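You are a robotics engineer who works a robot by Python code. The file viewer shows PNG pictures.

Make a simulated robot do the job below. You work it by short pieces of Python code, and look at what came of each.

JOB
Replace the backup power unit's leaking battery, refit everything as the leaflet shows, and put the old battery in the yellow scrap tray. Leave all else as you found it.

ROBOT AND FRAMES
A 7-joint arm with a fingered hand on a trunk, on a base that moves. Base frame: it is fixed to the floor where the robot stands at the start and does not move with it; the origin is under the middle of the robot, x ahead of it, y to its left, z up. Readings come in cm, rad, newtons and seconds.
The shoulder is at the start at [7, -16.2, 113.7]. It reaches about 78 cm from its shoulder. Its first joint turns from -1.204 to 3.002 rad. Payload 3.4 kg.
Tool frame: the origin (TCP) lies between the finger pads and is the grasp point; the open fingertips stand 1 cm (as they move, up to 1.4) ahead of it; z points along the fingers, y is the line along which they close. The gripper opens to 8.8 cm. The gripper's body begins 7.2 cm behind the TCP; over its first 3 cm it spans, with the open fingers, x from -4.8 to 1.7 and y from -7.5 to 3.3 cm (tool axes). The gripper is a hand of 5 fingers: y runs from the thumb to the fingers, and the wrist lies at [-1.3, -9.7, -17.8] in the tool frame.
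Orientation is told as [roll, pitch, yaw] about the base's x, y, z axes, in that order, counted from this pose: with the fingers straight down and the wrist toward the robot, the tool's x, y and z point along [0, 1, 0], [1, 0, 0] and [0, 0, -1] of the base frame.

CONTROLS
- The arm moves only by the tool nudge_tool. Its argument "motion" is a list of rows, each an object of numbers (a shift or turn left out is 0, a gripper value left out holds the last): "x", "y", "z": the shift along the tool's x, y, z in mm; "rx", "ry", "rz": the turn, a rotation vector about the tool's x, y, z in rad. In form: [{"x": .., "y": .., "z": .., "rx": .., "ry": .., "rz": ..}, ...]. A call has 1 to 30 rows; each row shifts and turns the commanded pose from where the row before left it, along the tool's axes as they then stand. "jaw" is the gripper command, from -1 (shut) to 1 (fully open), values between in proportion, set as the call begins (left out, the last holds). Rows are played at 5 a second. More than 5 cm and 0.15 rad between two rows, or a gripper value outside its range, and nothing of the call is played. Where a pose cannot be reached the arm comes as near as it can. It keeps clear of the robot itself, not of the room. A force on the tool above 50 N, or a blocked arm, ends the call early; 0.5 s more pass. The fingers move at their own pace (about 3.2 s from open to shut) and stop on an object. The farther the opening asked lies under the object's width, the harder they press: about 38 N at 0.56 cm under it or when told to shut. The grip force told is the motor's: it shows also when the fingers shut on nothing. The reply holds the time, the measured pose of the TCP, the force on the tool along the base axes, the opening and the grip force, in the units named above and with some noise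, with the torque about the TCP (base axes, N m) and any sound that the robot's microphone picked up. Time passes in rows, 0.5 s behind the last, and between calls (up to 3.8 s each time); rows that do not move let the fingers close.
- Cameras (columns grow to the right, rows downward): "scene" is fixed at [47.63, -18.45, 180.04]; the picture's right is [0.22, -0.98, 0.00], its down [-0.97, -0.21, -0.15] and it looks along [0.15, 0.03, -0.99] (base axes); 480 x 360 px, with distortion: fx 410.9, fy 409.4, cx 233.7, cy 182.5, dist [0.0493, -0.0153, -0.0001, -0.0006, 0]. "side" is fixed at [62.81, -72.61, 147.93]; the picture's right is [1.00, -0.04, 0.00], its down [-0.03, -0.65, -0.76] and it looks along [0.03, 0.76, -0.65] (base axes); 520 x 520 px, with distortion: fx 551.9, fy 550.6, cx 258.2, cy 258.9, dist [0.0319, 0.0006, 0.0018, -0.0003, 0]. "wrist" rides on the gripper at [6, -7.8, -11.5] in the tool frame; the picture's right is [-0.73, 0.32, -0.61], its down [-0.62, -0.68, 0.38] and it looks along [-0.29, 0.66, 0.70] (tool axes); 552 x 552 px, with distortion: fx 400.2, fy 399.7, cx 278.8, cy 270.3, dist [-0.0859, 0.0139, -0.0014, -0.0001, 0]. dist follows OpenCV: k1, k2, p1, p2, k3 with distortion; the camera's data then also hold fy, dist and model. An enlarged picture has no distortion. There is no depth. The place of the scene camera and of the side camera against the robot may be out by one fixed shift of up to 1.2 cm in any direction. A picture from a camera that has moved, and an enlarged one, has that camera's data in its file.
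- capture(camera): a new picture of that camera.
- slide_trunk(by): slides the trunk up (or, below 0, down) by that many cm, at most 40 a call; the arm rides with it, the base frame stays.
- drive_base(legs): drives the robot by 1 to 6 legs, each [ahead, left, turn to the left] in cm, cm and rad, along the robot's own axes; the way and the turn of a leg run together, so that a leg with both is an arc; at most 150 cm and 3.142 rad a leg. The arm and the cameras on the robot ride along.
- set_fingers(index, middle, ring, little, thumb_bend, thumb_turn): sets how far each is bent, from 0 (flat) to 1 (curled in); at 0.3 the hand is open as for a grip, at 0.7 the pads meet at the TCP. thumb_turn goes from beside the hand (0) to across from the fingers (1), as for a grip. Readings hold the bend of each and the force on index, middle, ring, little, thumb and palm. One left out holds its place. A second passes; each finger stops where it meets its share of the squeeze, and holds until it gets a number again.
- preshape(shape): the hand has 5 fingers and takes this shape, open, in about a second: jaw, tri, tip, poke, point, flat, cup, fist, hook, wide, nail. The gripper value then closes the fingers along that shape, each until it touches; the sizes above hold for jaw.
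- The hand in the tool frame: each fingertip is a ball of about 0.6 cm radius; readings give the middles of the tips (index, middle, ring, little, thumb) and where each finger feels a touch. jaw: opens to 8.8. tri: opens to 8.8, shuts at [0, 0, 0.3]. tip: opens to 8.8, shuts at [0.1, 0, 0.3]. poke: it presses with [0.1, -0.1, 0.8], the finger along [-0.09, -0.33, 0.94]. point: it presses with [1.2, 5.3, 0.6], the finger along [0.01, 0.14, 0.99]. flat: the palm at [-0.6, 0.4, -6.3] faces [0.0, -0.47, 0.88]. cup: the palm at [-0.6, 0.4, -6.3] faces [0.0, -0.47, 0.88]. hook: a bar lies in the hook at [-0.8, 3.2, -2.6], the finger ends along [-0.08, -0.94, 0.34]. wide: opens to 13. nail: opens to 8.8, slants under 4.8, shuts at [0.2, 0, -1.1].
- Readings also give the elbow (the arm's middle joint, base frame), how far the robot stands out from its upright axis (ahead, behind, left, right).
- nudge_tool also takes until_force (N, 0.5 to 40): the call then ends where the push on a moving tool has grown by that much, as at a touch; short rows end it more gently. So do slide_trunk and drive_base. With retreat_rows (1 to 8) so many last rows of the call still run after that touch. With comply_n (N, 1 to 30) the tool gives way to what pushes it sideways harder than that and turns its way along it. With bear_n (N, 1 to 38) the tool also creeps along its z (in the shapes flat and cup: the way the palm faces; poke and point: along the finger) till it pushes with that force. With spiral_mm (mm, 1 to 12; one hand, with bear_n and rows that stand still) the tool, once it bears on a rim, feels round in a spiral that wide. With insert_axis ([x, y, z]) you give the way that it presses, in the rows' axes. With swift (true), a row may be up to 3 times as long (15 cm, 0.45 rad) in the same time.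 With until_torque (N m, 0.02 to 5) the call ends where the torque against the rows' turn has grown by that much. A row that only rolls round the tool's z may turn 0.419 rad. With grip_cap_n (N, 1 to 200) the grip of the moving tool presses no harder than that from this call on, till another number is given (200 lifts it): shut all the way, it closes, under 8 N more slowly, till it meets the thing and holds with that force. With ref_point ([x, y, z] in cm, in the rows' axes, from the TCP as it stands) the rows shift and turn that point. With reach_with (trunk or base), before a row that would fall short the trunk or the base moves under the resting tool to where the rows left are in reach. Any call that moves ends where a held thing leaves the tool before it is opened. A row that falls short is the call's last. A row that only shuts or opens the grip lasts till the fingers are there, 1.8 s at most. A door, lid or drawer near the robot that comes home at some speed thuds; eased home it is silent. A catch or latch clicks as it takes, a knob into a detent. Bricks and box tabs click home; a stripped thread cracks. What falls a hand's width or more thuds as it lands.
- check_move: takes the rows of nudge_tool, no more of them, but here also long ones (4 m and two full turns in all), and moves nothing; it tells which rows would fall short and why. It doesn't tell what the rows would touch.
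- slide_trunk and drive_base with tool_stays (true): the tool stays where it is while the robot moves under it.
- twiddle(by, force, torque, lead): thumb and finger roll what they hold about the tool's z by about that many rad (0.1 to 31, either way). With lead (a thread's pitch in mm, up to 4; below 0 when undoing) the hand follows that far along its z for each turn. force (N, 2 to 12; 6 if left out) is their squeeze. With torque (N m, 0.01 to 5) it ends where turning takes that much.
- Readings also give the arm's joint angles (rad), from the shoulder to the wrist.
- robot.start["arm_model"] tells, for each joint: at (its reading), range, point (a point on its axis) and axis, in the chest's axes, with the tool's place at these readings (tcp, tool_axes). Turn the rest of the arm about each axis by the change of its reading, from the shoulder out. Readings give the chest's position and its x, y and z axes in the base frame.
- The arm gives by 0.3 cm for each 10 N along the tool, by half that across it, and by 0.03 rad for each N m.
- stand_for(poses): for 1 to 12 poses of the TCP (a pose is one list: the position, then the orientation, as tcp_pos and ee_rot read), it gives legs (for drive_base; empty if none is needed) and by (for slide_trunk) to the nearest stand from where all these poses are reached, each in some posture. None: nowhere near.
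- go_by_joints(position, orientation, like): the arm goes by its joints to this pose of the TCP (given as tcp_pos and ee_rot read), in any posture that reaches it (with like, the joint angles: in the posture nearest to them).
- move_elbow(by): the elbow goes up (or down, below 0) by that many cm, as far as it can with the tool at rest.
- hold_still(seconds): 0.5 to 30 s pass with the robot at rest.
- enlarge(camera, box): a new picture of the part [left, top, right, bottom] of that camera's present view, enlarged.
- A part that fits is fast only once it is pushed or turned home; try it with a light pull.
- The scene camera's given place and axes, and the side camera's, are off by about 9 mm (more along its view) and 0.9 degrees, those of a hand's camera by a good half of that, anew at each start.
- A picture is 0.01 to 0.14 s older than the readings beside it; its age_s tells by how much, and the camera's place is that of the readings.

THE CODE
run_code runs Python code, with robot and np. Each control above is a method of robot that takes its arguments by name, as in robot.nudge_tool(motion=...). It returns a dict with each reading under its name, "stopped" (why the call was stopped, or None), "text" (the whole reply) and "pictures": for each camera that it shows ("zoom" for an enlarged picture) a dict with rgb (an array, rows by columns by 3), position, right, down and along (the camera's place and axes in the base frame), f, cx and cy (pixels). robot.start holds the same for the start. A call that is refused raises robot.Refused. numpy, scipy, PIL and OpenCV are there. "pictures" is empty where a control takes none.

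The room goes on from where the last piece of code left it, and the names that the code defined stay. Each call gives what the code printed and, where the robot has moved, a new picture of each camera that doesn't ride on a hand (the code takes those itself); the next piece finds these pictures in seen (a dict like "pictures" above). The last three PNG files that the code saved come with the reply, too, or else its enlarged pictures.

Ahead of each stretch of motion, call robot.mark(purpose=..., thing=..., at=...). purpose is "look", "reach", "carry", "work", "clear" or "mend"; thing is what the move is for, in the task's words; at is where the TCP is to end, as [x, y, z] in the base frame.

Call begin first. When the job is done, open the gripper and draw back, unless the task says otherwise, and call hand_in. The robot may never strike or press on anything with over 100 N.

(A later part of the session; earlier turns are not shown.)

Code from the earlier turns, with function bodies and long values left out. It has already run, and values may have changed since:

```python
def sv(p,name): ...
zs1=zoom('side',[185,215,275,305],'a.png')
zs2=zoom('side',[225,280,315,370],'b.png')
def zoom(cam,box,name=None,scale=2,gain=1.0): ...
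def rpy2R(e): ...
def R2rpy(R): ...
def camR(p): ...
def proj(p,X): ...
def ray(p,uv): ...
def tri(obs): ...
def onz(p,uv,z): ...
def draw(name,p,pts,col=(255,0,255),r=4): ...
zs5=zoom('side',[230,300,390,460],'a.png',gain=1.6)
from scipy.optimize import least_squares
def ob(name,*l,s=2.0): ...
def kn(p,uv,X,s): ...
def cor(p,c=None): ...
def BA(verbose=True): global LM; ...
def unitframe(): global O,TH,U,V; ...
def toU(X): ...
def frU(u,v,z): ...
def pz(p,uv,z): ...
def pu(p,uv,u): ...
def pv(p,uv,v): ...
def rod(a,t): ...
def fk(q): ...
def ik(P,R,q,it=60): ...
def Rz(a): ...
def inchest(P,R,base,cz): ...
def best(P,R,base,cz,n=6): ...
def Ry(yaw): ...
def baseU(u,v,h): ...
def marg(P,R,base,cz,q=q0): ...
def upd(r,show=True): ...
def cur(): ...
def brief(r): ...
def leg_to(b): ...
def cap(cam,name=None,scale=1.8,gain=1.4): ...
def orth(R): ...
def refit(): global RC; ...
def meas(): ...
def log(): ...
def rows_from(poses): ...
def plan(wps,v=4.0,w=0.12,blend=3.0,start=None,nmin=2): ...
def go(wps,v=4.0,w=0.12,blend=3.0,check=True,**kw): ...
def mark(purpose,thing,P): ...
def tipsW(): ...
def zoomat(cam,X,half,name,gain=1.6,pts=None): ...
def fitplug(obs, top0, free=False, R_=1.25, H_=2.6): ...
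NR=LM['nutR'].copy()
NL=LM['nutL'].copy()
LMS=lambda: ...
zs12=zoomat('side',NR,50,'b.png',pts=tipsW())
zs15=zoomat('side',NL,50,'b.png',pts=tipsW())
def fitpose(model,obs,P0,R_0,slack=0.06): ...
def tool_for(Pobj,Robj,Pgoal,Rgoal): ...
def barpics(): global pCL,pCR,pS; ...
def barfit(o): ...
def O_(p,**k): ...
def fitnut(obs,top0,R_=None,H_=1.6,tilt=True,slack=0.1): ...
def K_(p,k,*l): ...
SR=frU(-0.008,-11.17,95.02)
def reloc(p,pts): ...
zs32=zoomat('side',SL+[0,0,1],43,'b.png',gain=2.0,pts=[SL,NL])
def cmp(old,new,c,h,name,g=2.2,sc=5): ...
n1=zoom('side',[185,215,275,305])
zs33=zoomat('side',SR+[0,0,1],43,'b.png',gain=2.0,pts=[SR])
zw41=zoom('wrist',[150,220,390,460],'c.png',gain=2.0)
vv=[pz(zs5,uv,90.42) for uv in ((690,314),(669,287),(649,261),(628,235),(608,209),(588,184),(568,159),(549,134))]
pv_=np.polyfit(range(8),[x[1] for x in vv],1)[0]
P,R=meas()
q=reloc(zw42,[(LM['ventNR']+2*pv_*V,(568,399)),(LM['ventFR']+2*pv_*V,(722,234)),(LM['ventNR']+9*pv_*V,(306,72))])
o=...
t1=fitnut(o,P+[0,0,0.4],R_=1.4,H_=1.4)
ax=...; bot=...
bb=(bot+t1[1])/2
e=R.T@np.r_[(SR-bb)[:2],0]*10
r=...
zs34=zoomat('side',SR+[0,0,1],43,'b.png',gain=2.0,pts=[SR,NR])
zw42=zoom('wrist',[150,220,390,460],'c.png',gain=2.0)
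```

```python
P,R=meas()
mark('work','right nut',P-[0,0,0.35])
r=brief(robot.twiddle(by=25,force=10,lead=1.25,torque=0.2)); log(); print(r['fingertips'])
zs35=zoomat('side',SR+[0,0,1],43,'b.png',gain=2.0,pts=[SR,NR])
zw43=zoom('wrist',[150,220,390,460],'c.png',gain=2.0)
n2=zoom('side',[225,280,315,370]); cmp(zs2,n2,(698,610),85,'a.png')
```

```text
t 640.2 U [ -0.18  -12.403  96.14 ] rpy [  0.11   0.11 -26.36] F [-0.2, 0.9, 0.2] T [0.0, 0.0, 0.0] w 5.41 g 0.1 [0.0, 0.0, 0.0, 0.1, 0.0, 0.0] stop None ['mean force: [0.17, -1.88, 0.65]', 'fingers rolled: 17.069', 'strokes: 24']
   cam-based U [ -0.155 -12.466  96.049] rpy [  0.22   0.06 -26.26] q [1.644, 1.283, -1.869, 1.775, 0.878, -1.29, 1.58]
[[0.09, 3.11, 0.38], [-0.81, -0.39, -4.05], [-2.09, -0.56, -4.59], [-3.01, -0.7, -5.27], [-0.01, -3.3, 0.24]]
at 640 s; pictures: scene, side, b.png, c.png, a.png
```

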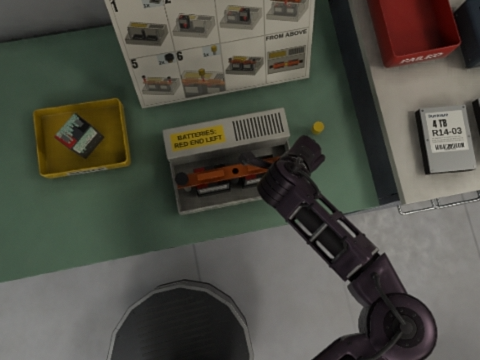

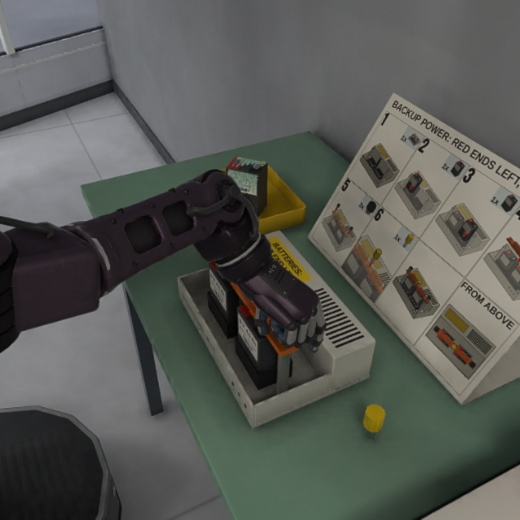

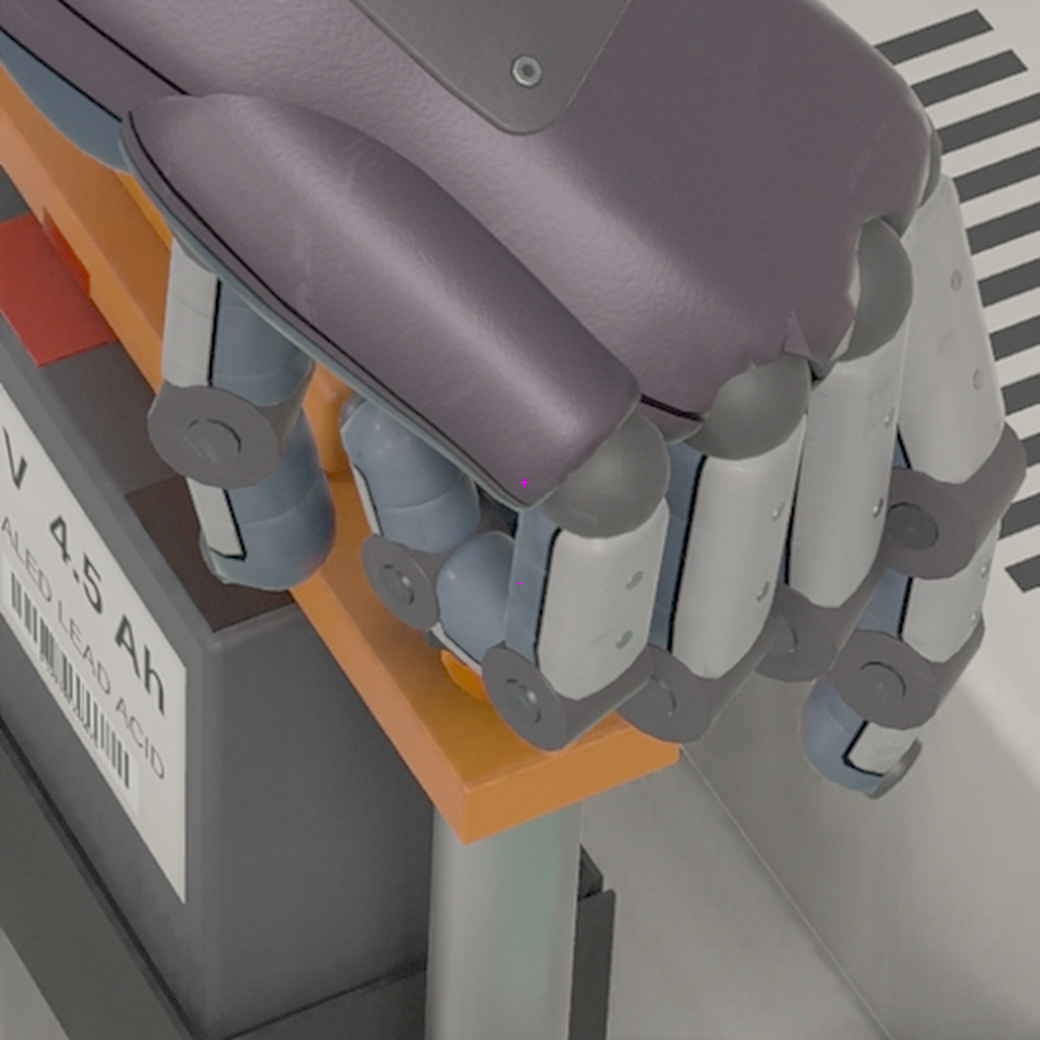

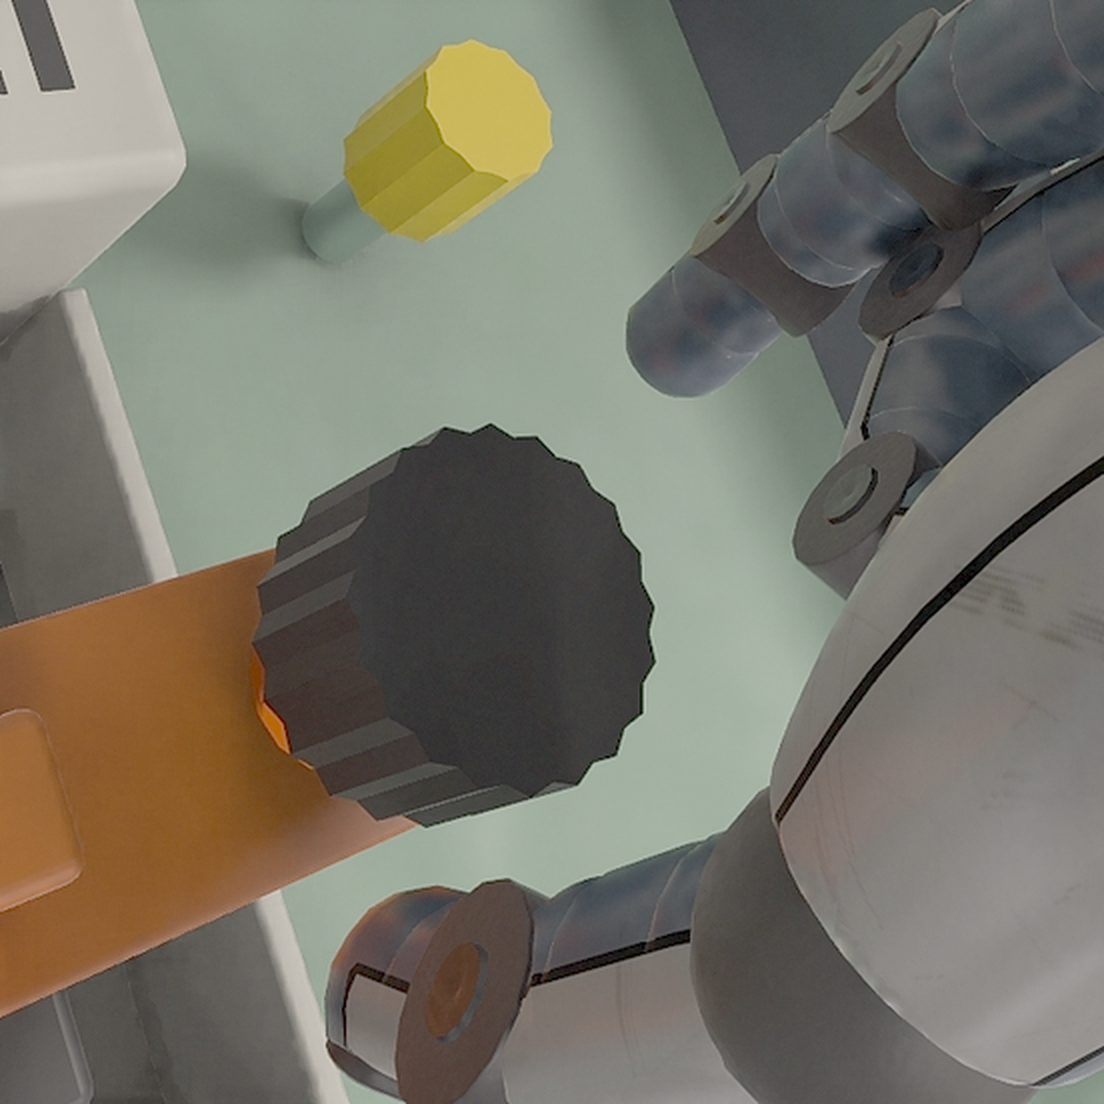

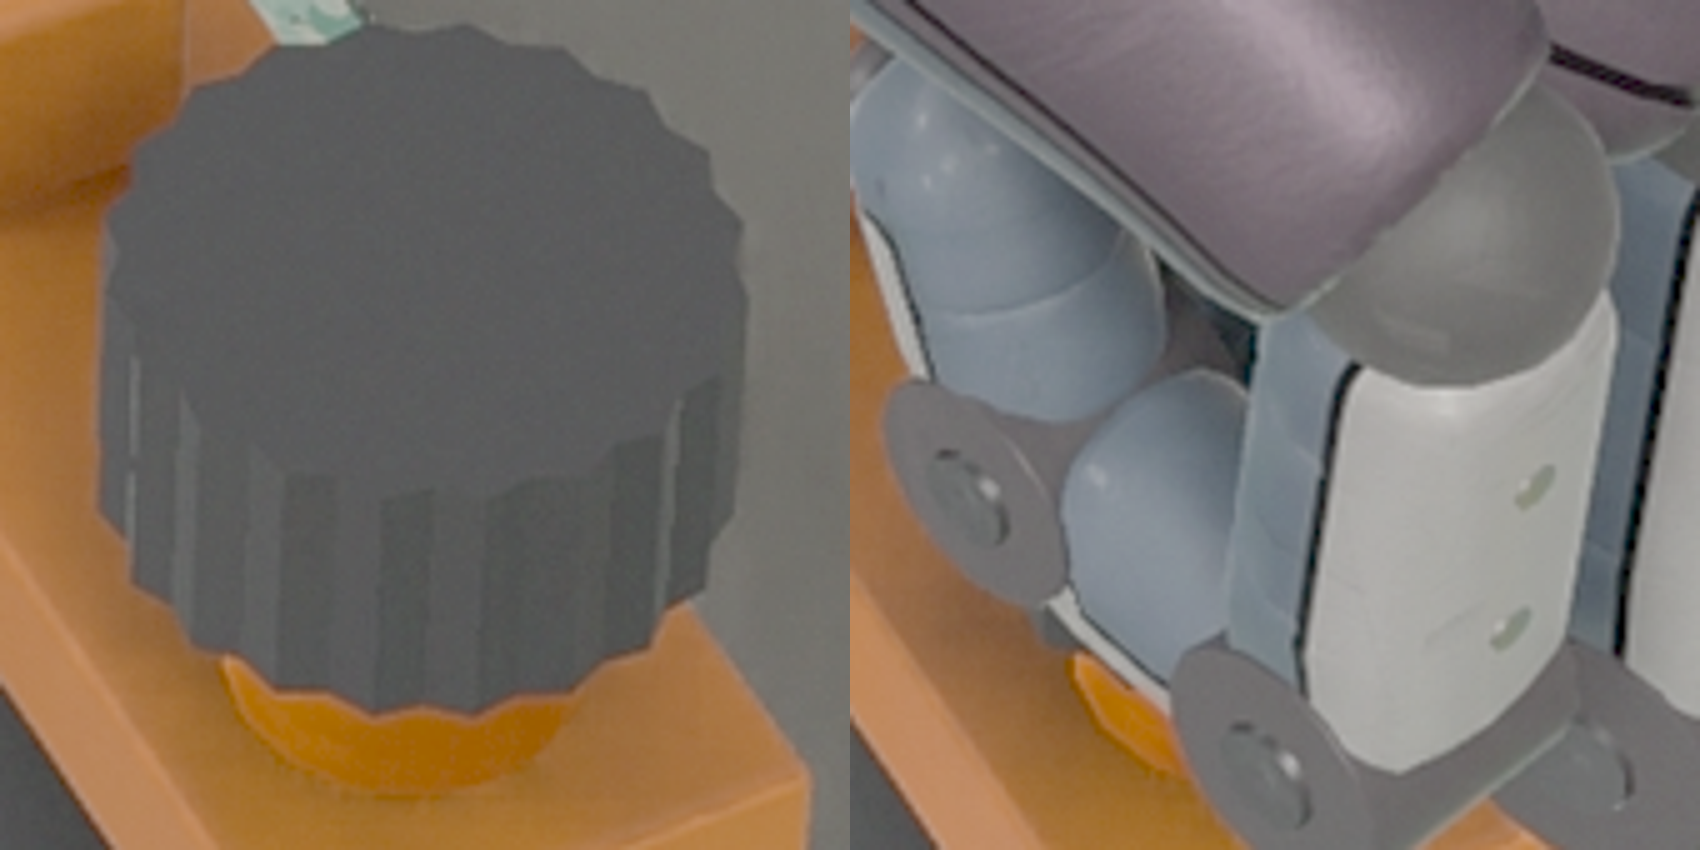

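```python
G=np.r_[SR[:2],96.1]
mark('mend','right nut',G)
r=go([(G,np.radians(-15)),(G,np.radians(42))],v=0.5,w=0.11,blend=0.1)
zs35=zoomat('side',SR+[0,0,1],43,'b.png',gain=2.0,pts=[SR,NR])
zw43=zoom('wrist',[150,220,390,460],'c.png',gain=2.0); draw('c.png',cor(zw43),[NR]+[LM['ventNR']+k*pv_*V for k in range(10)])
n2=zoom('side',[225,280,315,370]); cmp(zs2,n2,(698,610),85,'a.png')
```

```text
t 643.6 U [  0.066 -11.046  96.11 ] rpy [ 0.17  0.11 41.94] F [-0.1, 0.0, -1.0] T [-0.02, 0.03, 0.01] w 5.41 g 0.1 [0.0, 0.0, 0.0, 0.0, 0.0, 0.1] stop None ["joints allow a turn about the tool's z of: [2.094, -1.047]"]
   cam-based U [  0.106 -11.206  96.165] rpy [ 0.06  0.14 42.05] q [1.587, 1.408, -1.792, 1.567, 1.682, -0.728, -0.178]
at 644 s; pictures: scene, side, b.png, c.png, a.png
```

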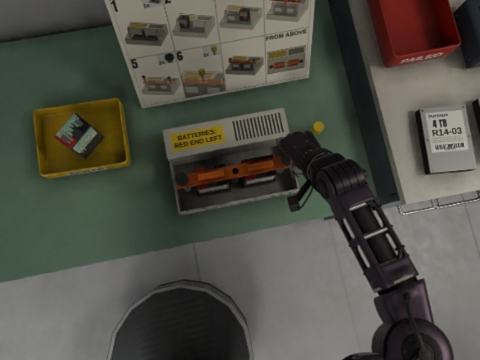

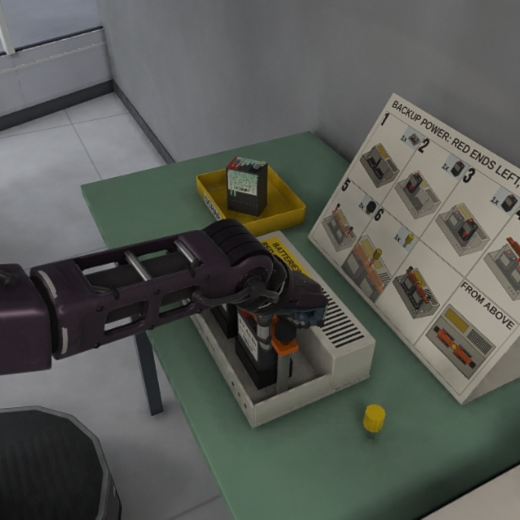

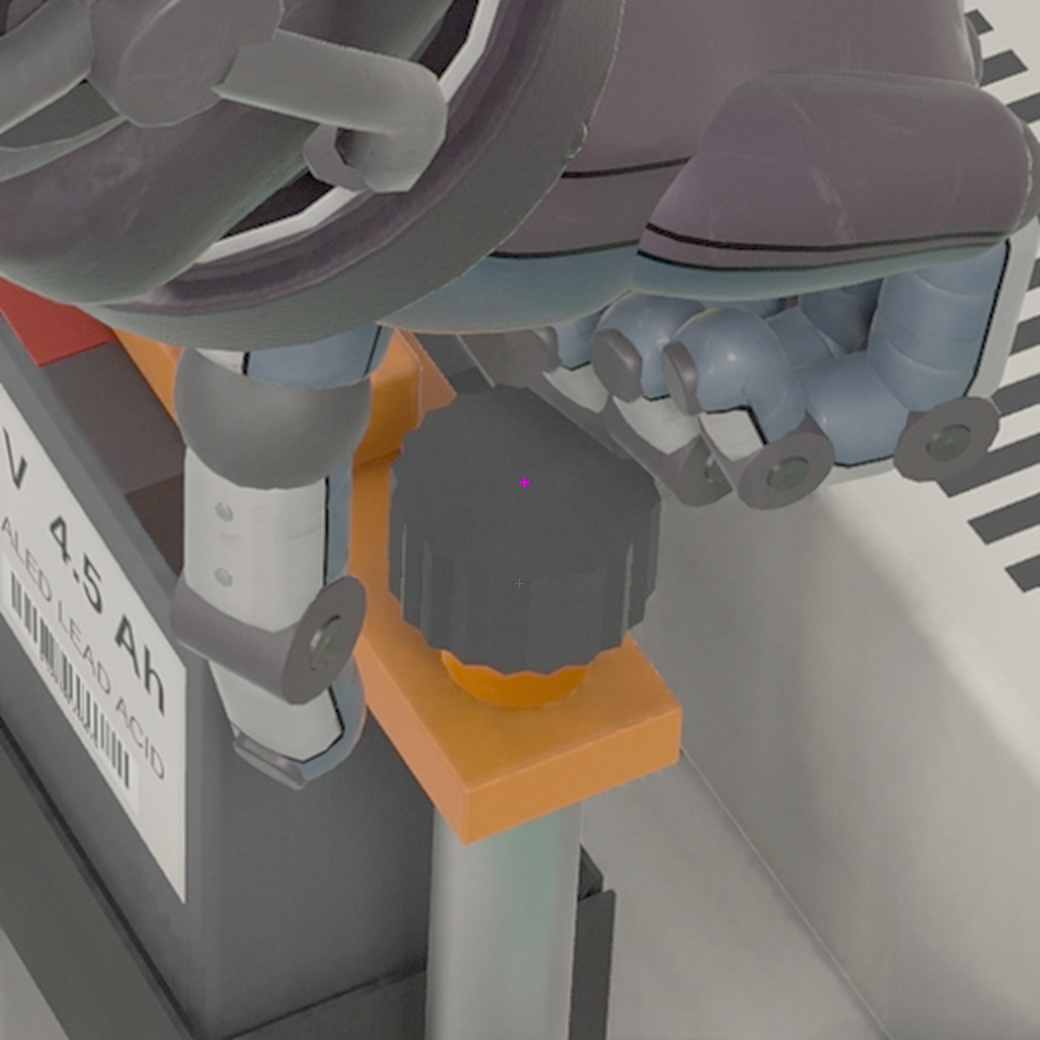

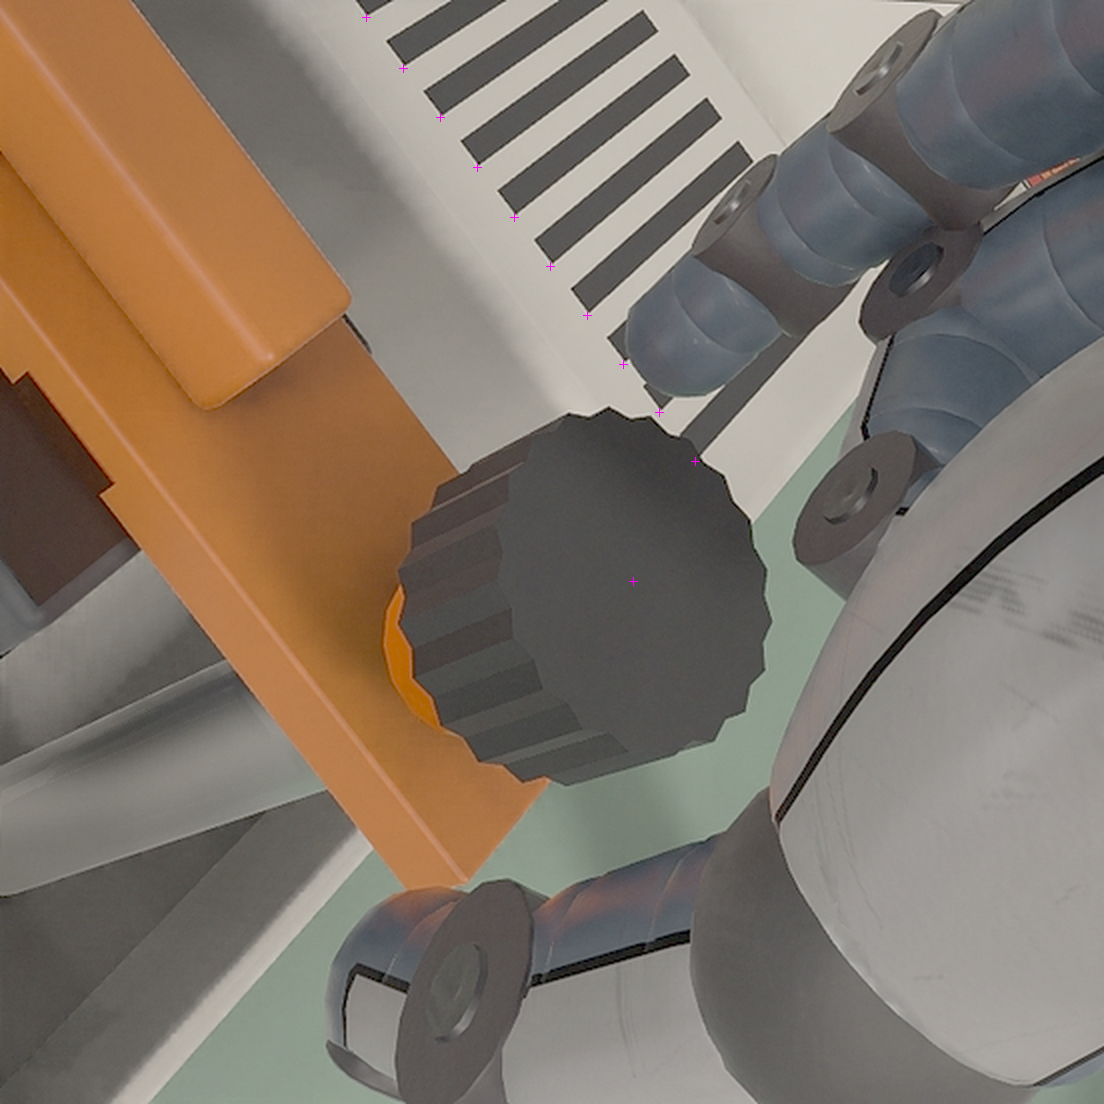

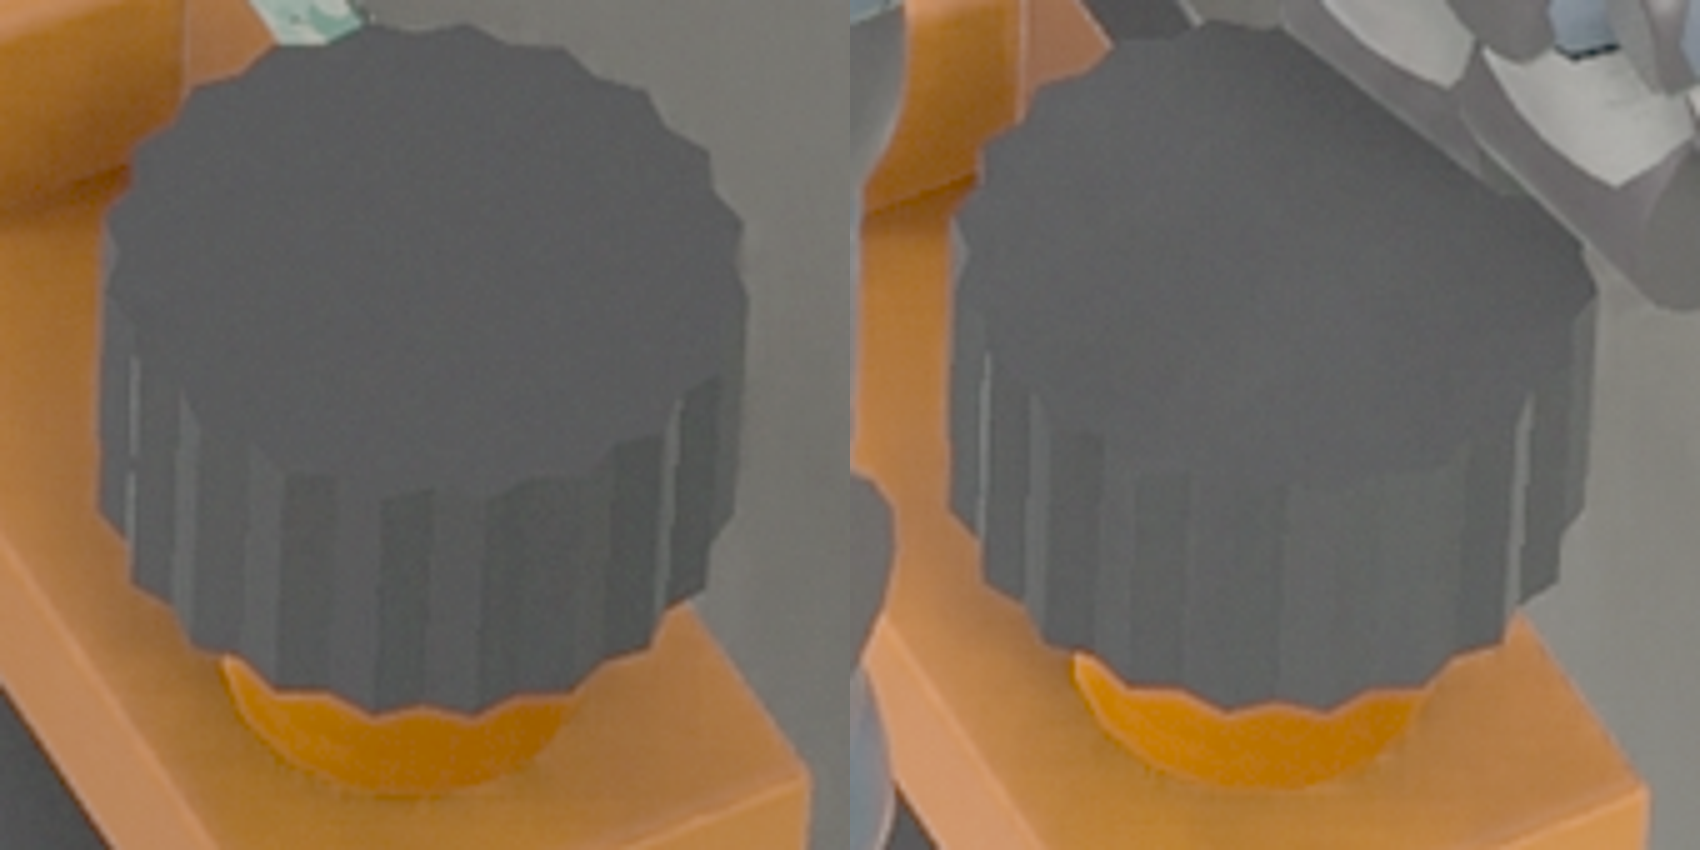

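```python
P,R=meas()
mark('work','right nut',P-[0,0,0.05])
r=brief(robot.twiddle(by=6,force=10,lead=1.0,torque=0.2)); log(); print(r['fingertips'])
zs35=zoomat('side',SR+[0,0,1],43,'b.png',gain=2.0,pts=[SR,NR])
zw43=zoom('wrist',[150,220,390,460],'c.png',gain=2.0); draw('c.png',cor(zw43),[NR]+[LM['ventNR']+k*pv_*V for k in range(10)])
n2=zoom('side',[225,280,315,370]); cmp(zs2,n2,(698,610),85,'a.png')
```

```text
t 668.0 U [  0.326 -11.052  96.35 ] rpy [  0.17   0.46 -25.15] F [0.6, 0.3, -1.0] T [0.03, 0.0, 0.01] w 2.99 g 0.0 [0.0, 0.1, 0.1, 0.0, 0.0, 0.0] stop the twist at the wrist rose to the torque asked for ['mean force: [0.03, -0.2, -0.08]', 'fingers rolled: 1.955', 'strokes: 4', 'stopped: the twist at the wrist rose to the torque asked for']
   cam-based U [  0.211 -11.158  96.258] rpy [  0.11   0.45 -25.22] q [1.525, 1.269, -1.716, 1.785, 0.864, -1.332, 1.557]
[[0.0, 1.97, 0.21], [-0.73, -0.44, -4.2], [-2.18, -0.65, -5.06], [-3.09, -0.63, -5.53], [-0.14, -2.14, 0.18]]
at 668 s; pictures: scene, side, b.png, c.png, a.png
```

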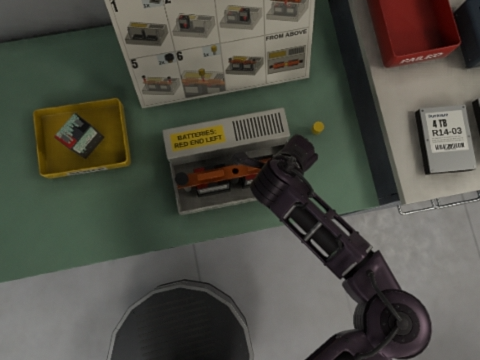

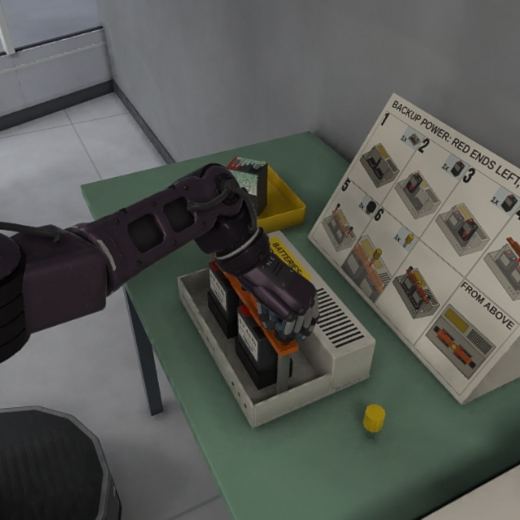

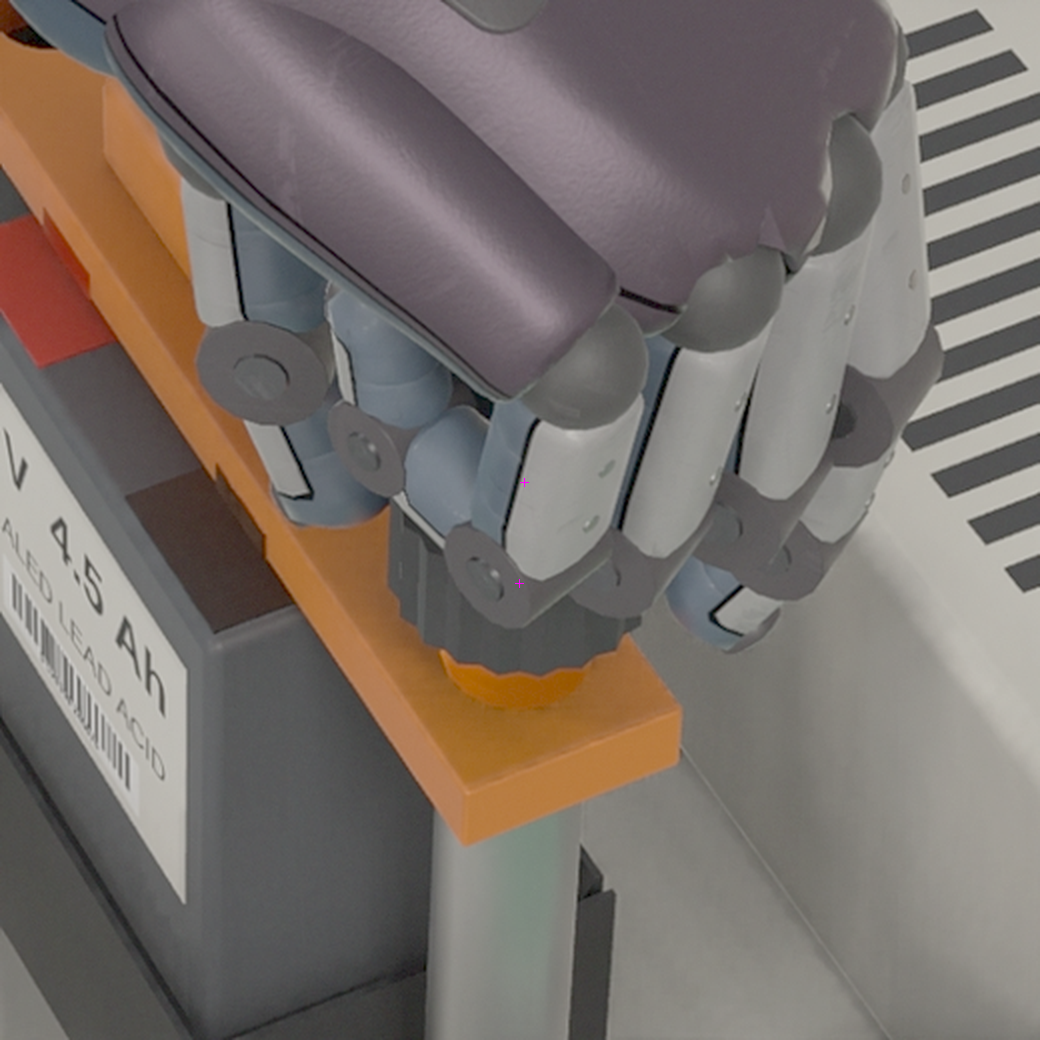

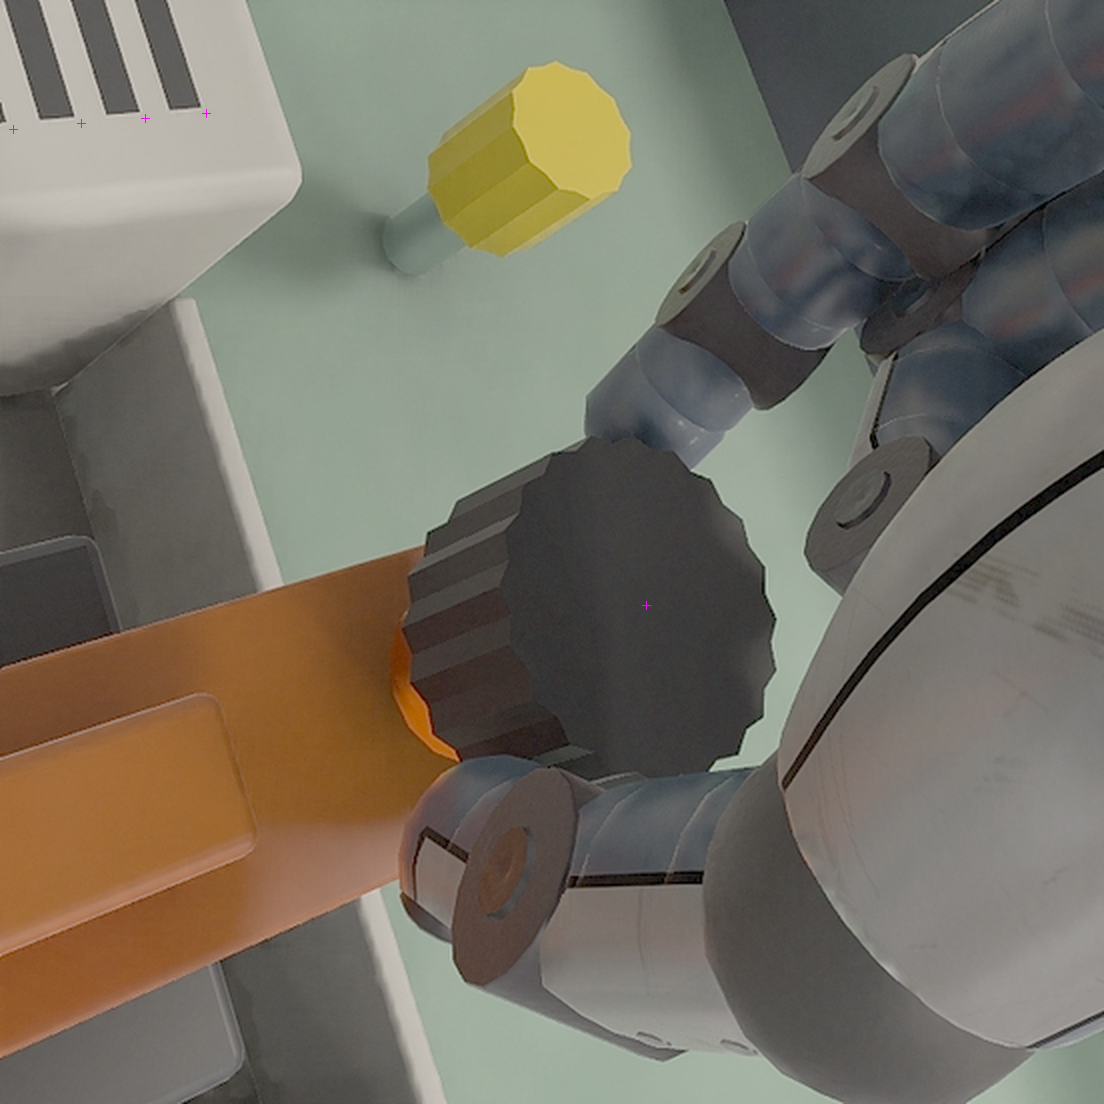

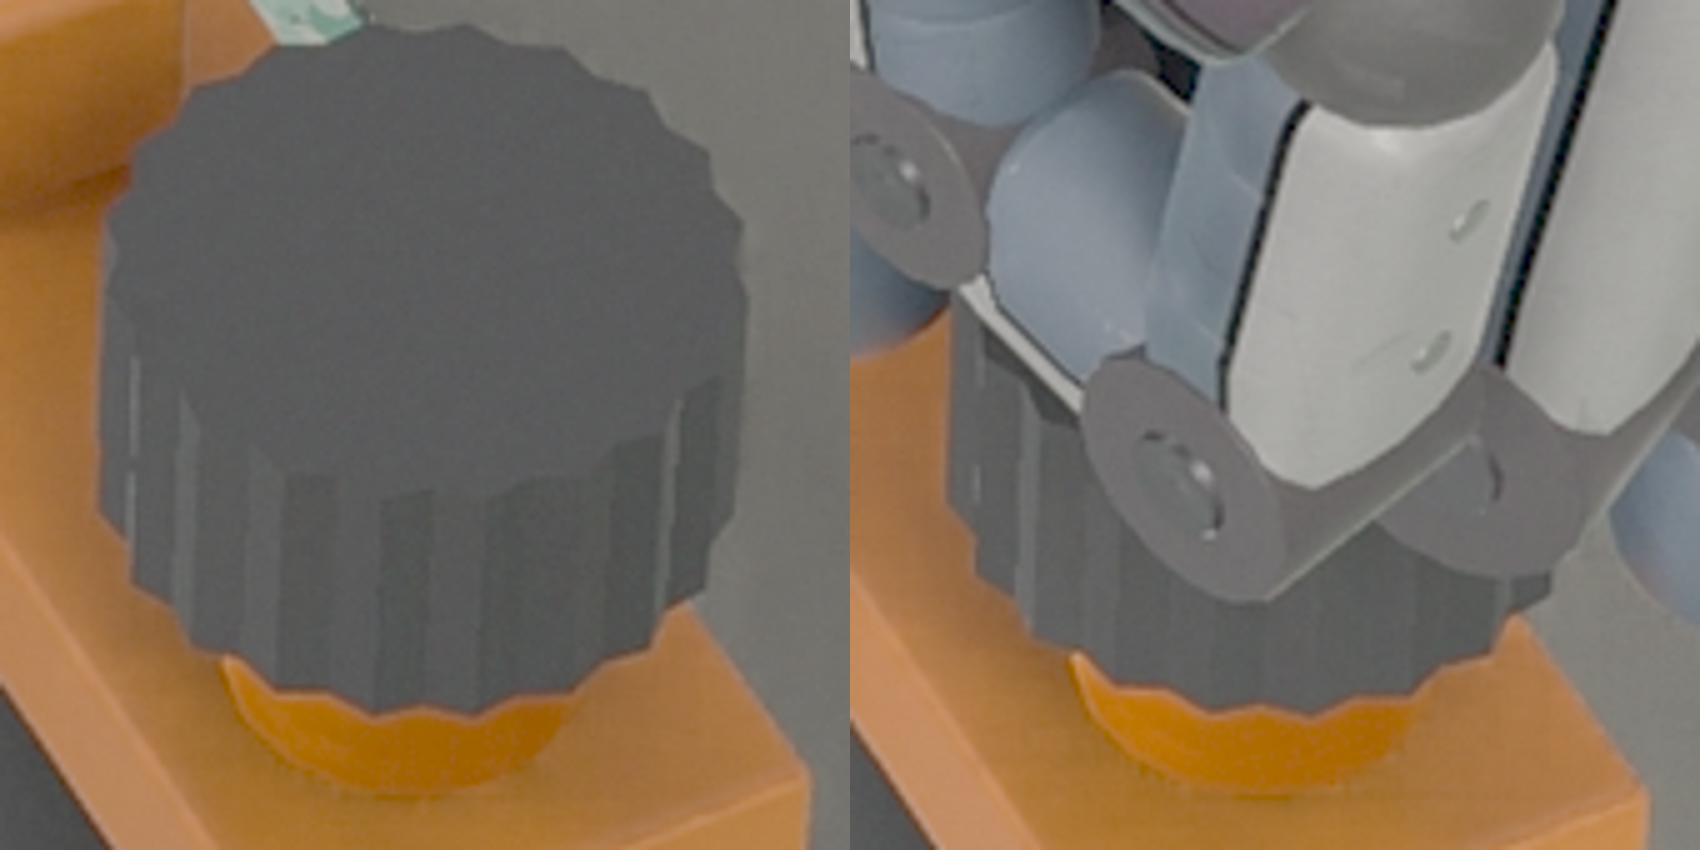

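```python
def edgefit(p,C,halfw):
    c=cor(p); c=dict(c); c['scale']=1
    def curve(dz,ph,rv):
        a=ph+np.arange(40)*np.pi/20; r_=np.where(np.arange(40)%2==0,1.4,rv)
        X=C+np.c_[r_*np.cos(a),r_*np.sin(a),0*a-1.4+dz]; uv=proj(c,X); m=np.sin(a)<-0.3; uv=uv[m]; return uv[np.argsort(uv[:,0])]
    uv=curve(0,0,1.33); cx=proj(c,C-[0,0,1.4])[0][0]; xs=np.arange(int(cx-halfw),int(cx+halfw)); ys=[]
    im=np.asarray(p['rgb']).astype(float)[:,:,0]
    for x in xs:
        y0=int(np.interp(x,uv[:,0],uv[:,1])); col=im[y0-6:y0+8,x]; lo=np.median(col[:3]); k=np.argmax(np.diff(col)); hi=col[k+3:k+5].mean(); t=(lo+hi)/2
        j=np.where(col>t)[0][0]; ys.append(y0-6+j-1+(t-col[j-1])/(col[j]-col[j-1]))
    ys=np.array(ys)
    def res(x):
        u=curve(x[0],x[1],1.33); return np.interp(xs,u[:,0],u[:,1])-ys
    b=min((least_squares(res,[0,a],loss='soft_l1',f_scale=0.3,diff_step=None) for a in np.linspace(0.01,np.pi/10,6)),key=lambda s:s.cost)
    return round(b.x[0]*10,3),round(np.degrees(b.x[1])%18,1),round(float(np.std(b.fun)),2)
print('R old',edgefit(zs2,NR,32),edgefit(zs12,NR,29),'new',edgefit(n2,NR,32),edgefit(zs35,NR,33),edgefit(zoomat('side',NR,50,None),NR,29))
print('L old',edgefit(zs1,NL,26),edgefit(zs15,NL,24),'new',edgefit(n1,NL,26),edgefit(zs32,NL,27))
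```

```text
R old (np.float64(0.004), np.float64(6.2), 0.13) (np.float64(0.029), np.float64(6.3), 0.15) new (np.float64(0.065), np.float64(4.0), 0.11) (np.float64(0.002), np.float64(4.0), 0.12) (np.float64(0.099), np.float64(3.9), 0.12)
L old (np.float64(0.34), np.float64(5.9), 0.1) (np.float64(0.362), np.float64(5.9), 0.11) new (np.float64(0.068), np.float64(9.9), 0.12) (np.float64(0.034), np.float64(10.1), 0.09)
at 668 s; pictures: 600_zoom.png
```

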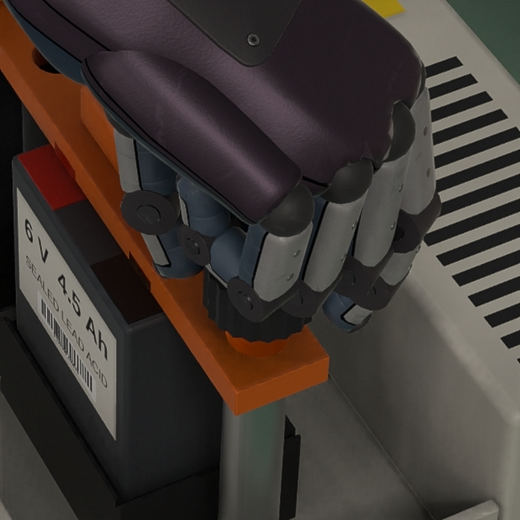

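```python
print('start of thread',edgefit(zs34,NR+[0,0,0.27],33))
G=np.r_[SR[:2],96.2]
mark('work','right nut',G)
r=go([(G,np.radians(50))],v=0.5,w=0.11,jaw=-0.05,grip_cap_n=15)
zw43=zoom('wrist',[150,220,390,460],'a.png',gain=2.0); draw('a.png',cor(zw43),[NR]+[LM['ventNR']+k*pv_*V for k in range(10)])
P,R=meas(); e=R.T@np.r_[(SR-P)[:2],0]*10; print(e)
r=brief(robot.nudge_tool(motion=[{'x':float(e[0])*0.7,'y':float(e[1])*0.7},{},{},{},{}],jaw=-1)); log()
print(edgefit(zoom('side',[225,280,315,370]),NR,32))
r=brief(robot.nudge_tool(motion=[{'rz':0.03}]*20,until_torque=0.22)); log(); print(r['fingertips'])
zs35=zoomat('side',SR+[0,0,1],43,'b.png',gain=2.0,pts=[SR,NR]); print(edgefit(zs35,NR,33))
zw44=zoom('wrist',[150,220,390,460],'c.png',gain=2.0)
```

```text
start of thread (np.float64(0.206), np.float64(12.5), 0.16)
t 671.3 U [  0.041 -10.979  96.25 ] rpy [ 0.17  0.06 49.96] F [-0.4, 0.6, 0.1] T [0.01, 0.03, -0.02] w 4.08 g 0.1 [0.0, 0.0, 0.1, 0.0, 0.0, 0.0] stop None ["joints allow a turn about the tool's z of: [2.094, -0.873]"]
   cam-based U [  0.009 -11.173  96.148] rpy [ 0.1  -0.13 50.06] q [1.443, 1.395, -1.623, 1.497, 1.826, -0.785, -0.443]
[ 0.1   -0.143 -0.   ]
t 673.6 U [  0.103 -10.963  96.25 ] rpy [ 0.06  0.   49.85] F [1.6, 1.8, 0.7] T [0.02, 0.0, 0.03] w 1.98 g 15.7 [15.4, 0.1, 0.1, 0.1, 13.7, 0.1] stop None ['mean force: [1.33, 1.1, -0.15]', 'touch: [[-0.04, 1.38, 0.39], -, -, -, [-0.02, -1.37, 0.18]]', "joints allow a turn about the tool's z of: [2.094, -0.873]"]
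   cam-based U [  0.193 -11.258  96.091] rpy [ 0.01 -0.08 49.91] q [1.443, 1.395, -1.623, 1.497, 1.826, -0.785, -0.442]
code74:10: RuntimeWarning: Mean of empty slice.
  y0=int(np.interp(x,uv[:,0],uv[:,1])); col=im[y0-6:y0+8,x]; lo=np.median(col[:3]); k=np.argmax(np.diff(col)); hi=col[k+3:k+5].mean(); t=(lo+hi)/2
numpy/_core/_methods.py:144: RuntimeWarning: invalid value encountered in scalar divide
  ret = ret.dtype.type(ret / rcount)
Traceback (most recent call last):
  File "code75", line 9, in <module>
    print(edgefit(zoom('side',[225,280,315,370]),NR,32))
          ~~~~~~~^^^^^^^^^^^^^^^^^^^^^^^^^^^^^^^^^^^^^^
  File "code74", line 11, in edgefit
    j=np.where(col>t)[0][0]; ys.append(y0-6+j-1+(t-col[j-1])/(col[j]-col[j-1]))
      ~~~~~~~~~~~~~~~~~~^^^
IndexError: index 0 is out of bounds for axis 0 with size 0
at 674 s; pictures: scene, side, a.png
```

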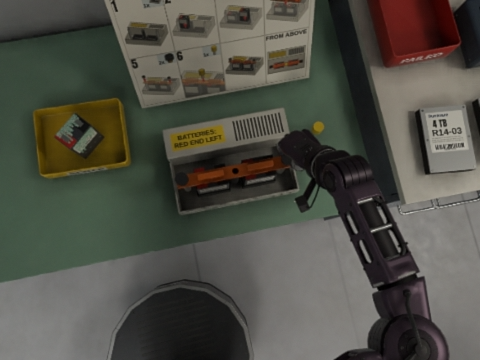

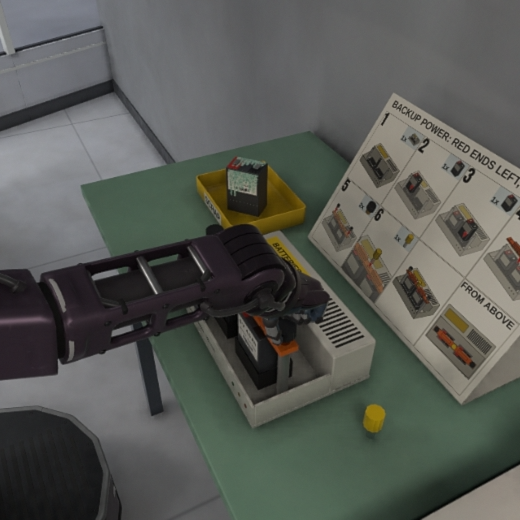

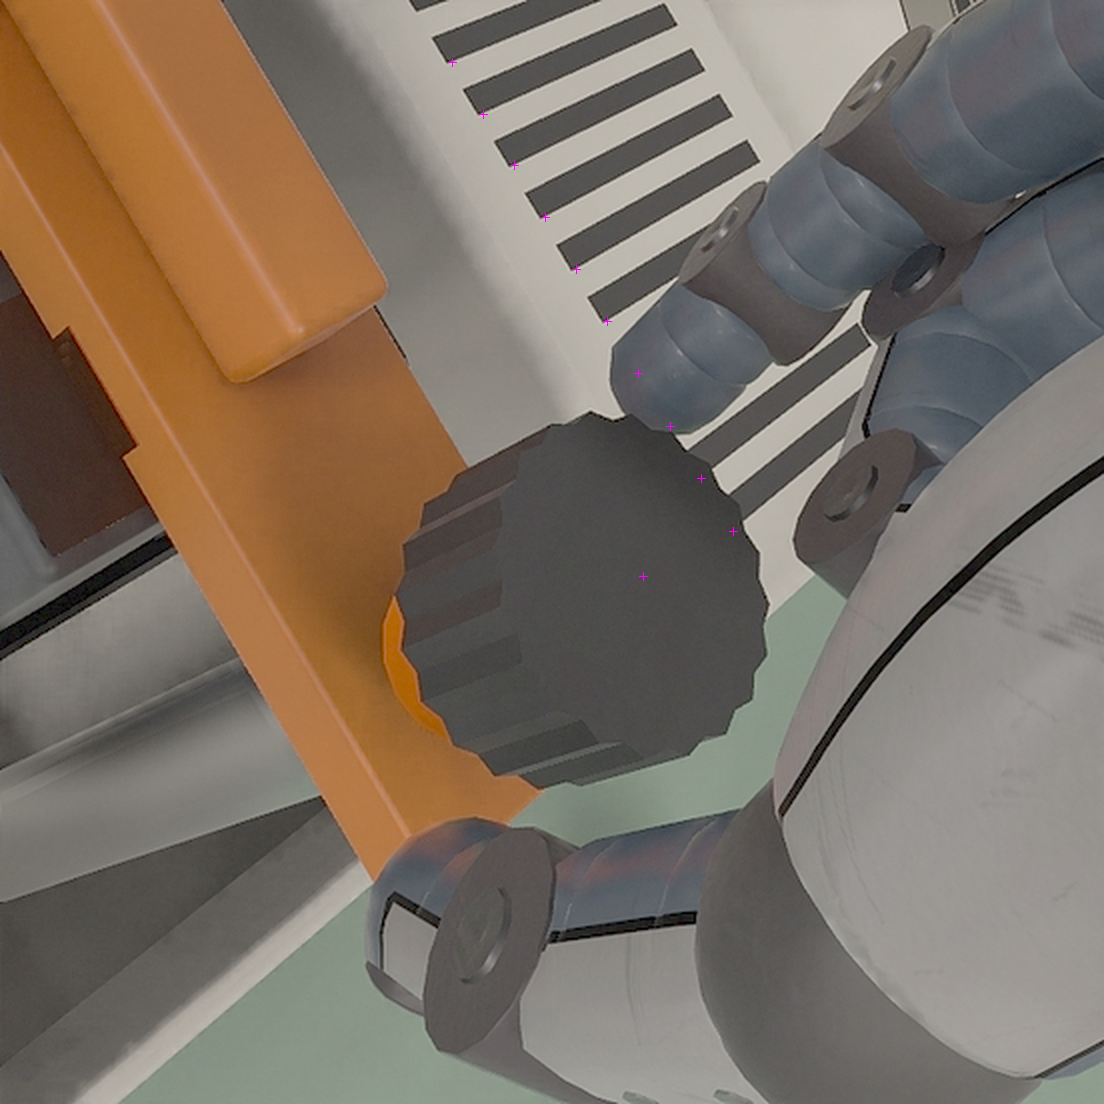

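```python
r=brief(robot.nudge_tool(motion=[{'rz':0.03}]*20,until_torque=0.22)); log(); print(r['fingertips'])
zs35=zoomat('side',SR+[0,0,1],43,'b.png',gain=2.0,pts=[SR,NR])
zw44=zoom('wrist',[150,220,390,460],'c.png',gain=2.0)
try: print(edgefit(zs35,NR,22))
except Exception as ex: print('no edge')
```

```text
t 680.7 U [  0.033 -11.195  96.17 ] rpy [ 0.06 -0.06 15.99] F [2.6, -1.9, 2.2] T [0.03, -0.05, 0.18] w 2.07 g 15.1 [16.4, 0.1, 0.0, 0.0, 14.9, 0.0] stop None ['touch: [[0.48, 1.3, 0.46], -, -, -, [0.13, -1.4, 0.2]]', "joints allow a turn about the tool's z of: [1.571, -1.396]"]
   cam-based U [  0.1   -11.32   96.162] rpy [ 0.   -0.02 15.81] q [1.461, 1.421, -1.658, 1.742, 1.117, -0.836, 0.693]
[[0.62, 1.53, 0.47], [-0.66, -0.2, -4.9], [-2.1, -0.34, -5.43], [-3.2, -0.42, -5.97], [0.06, -1.76, 0.19]]
(np.float64(-0.056), np.float64(13.1), 0.14)
at 681 s; pictures: scene, side, b.png, c.png
```

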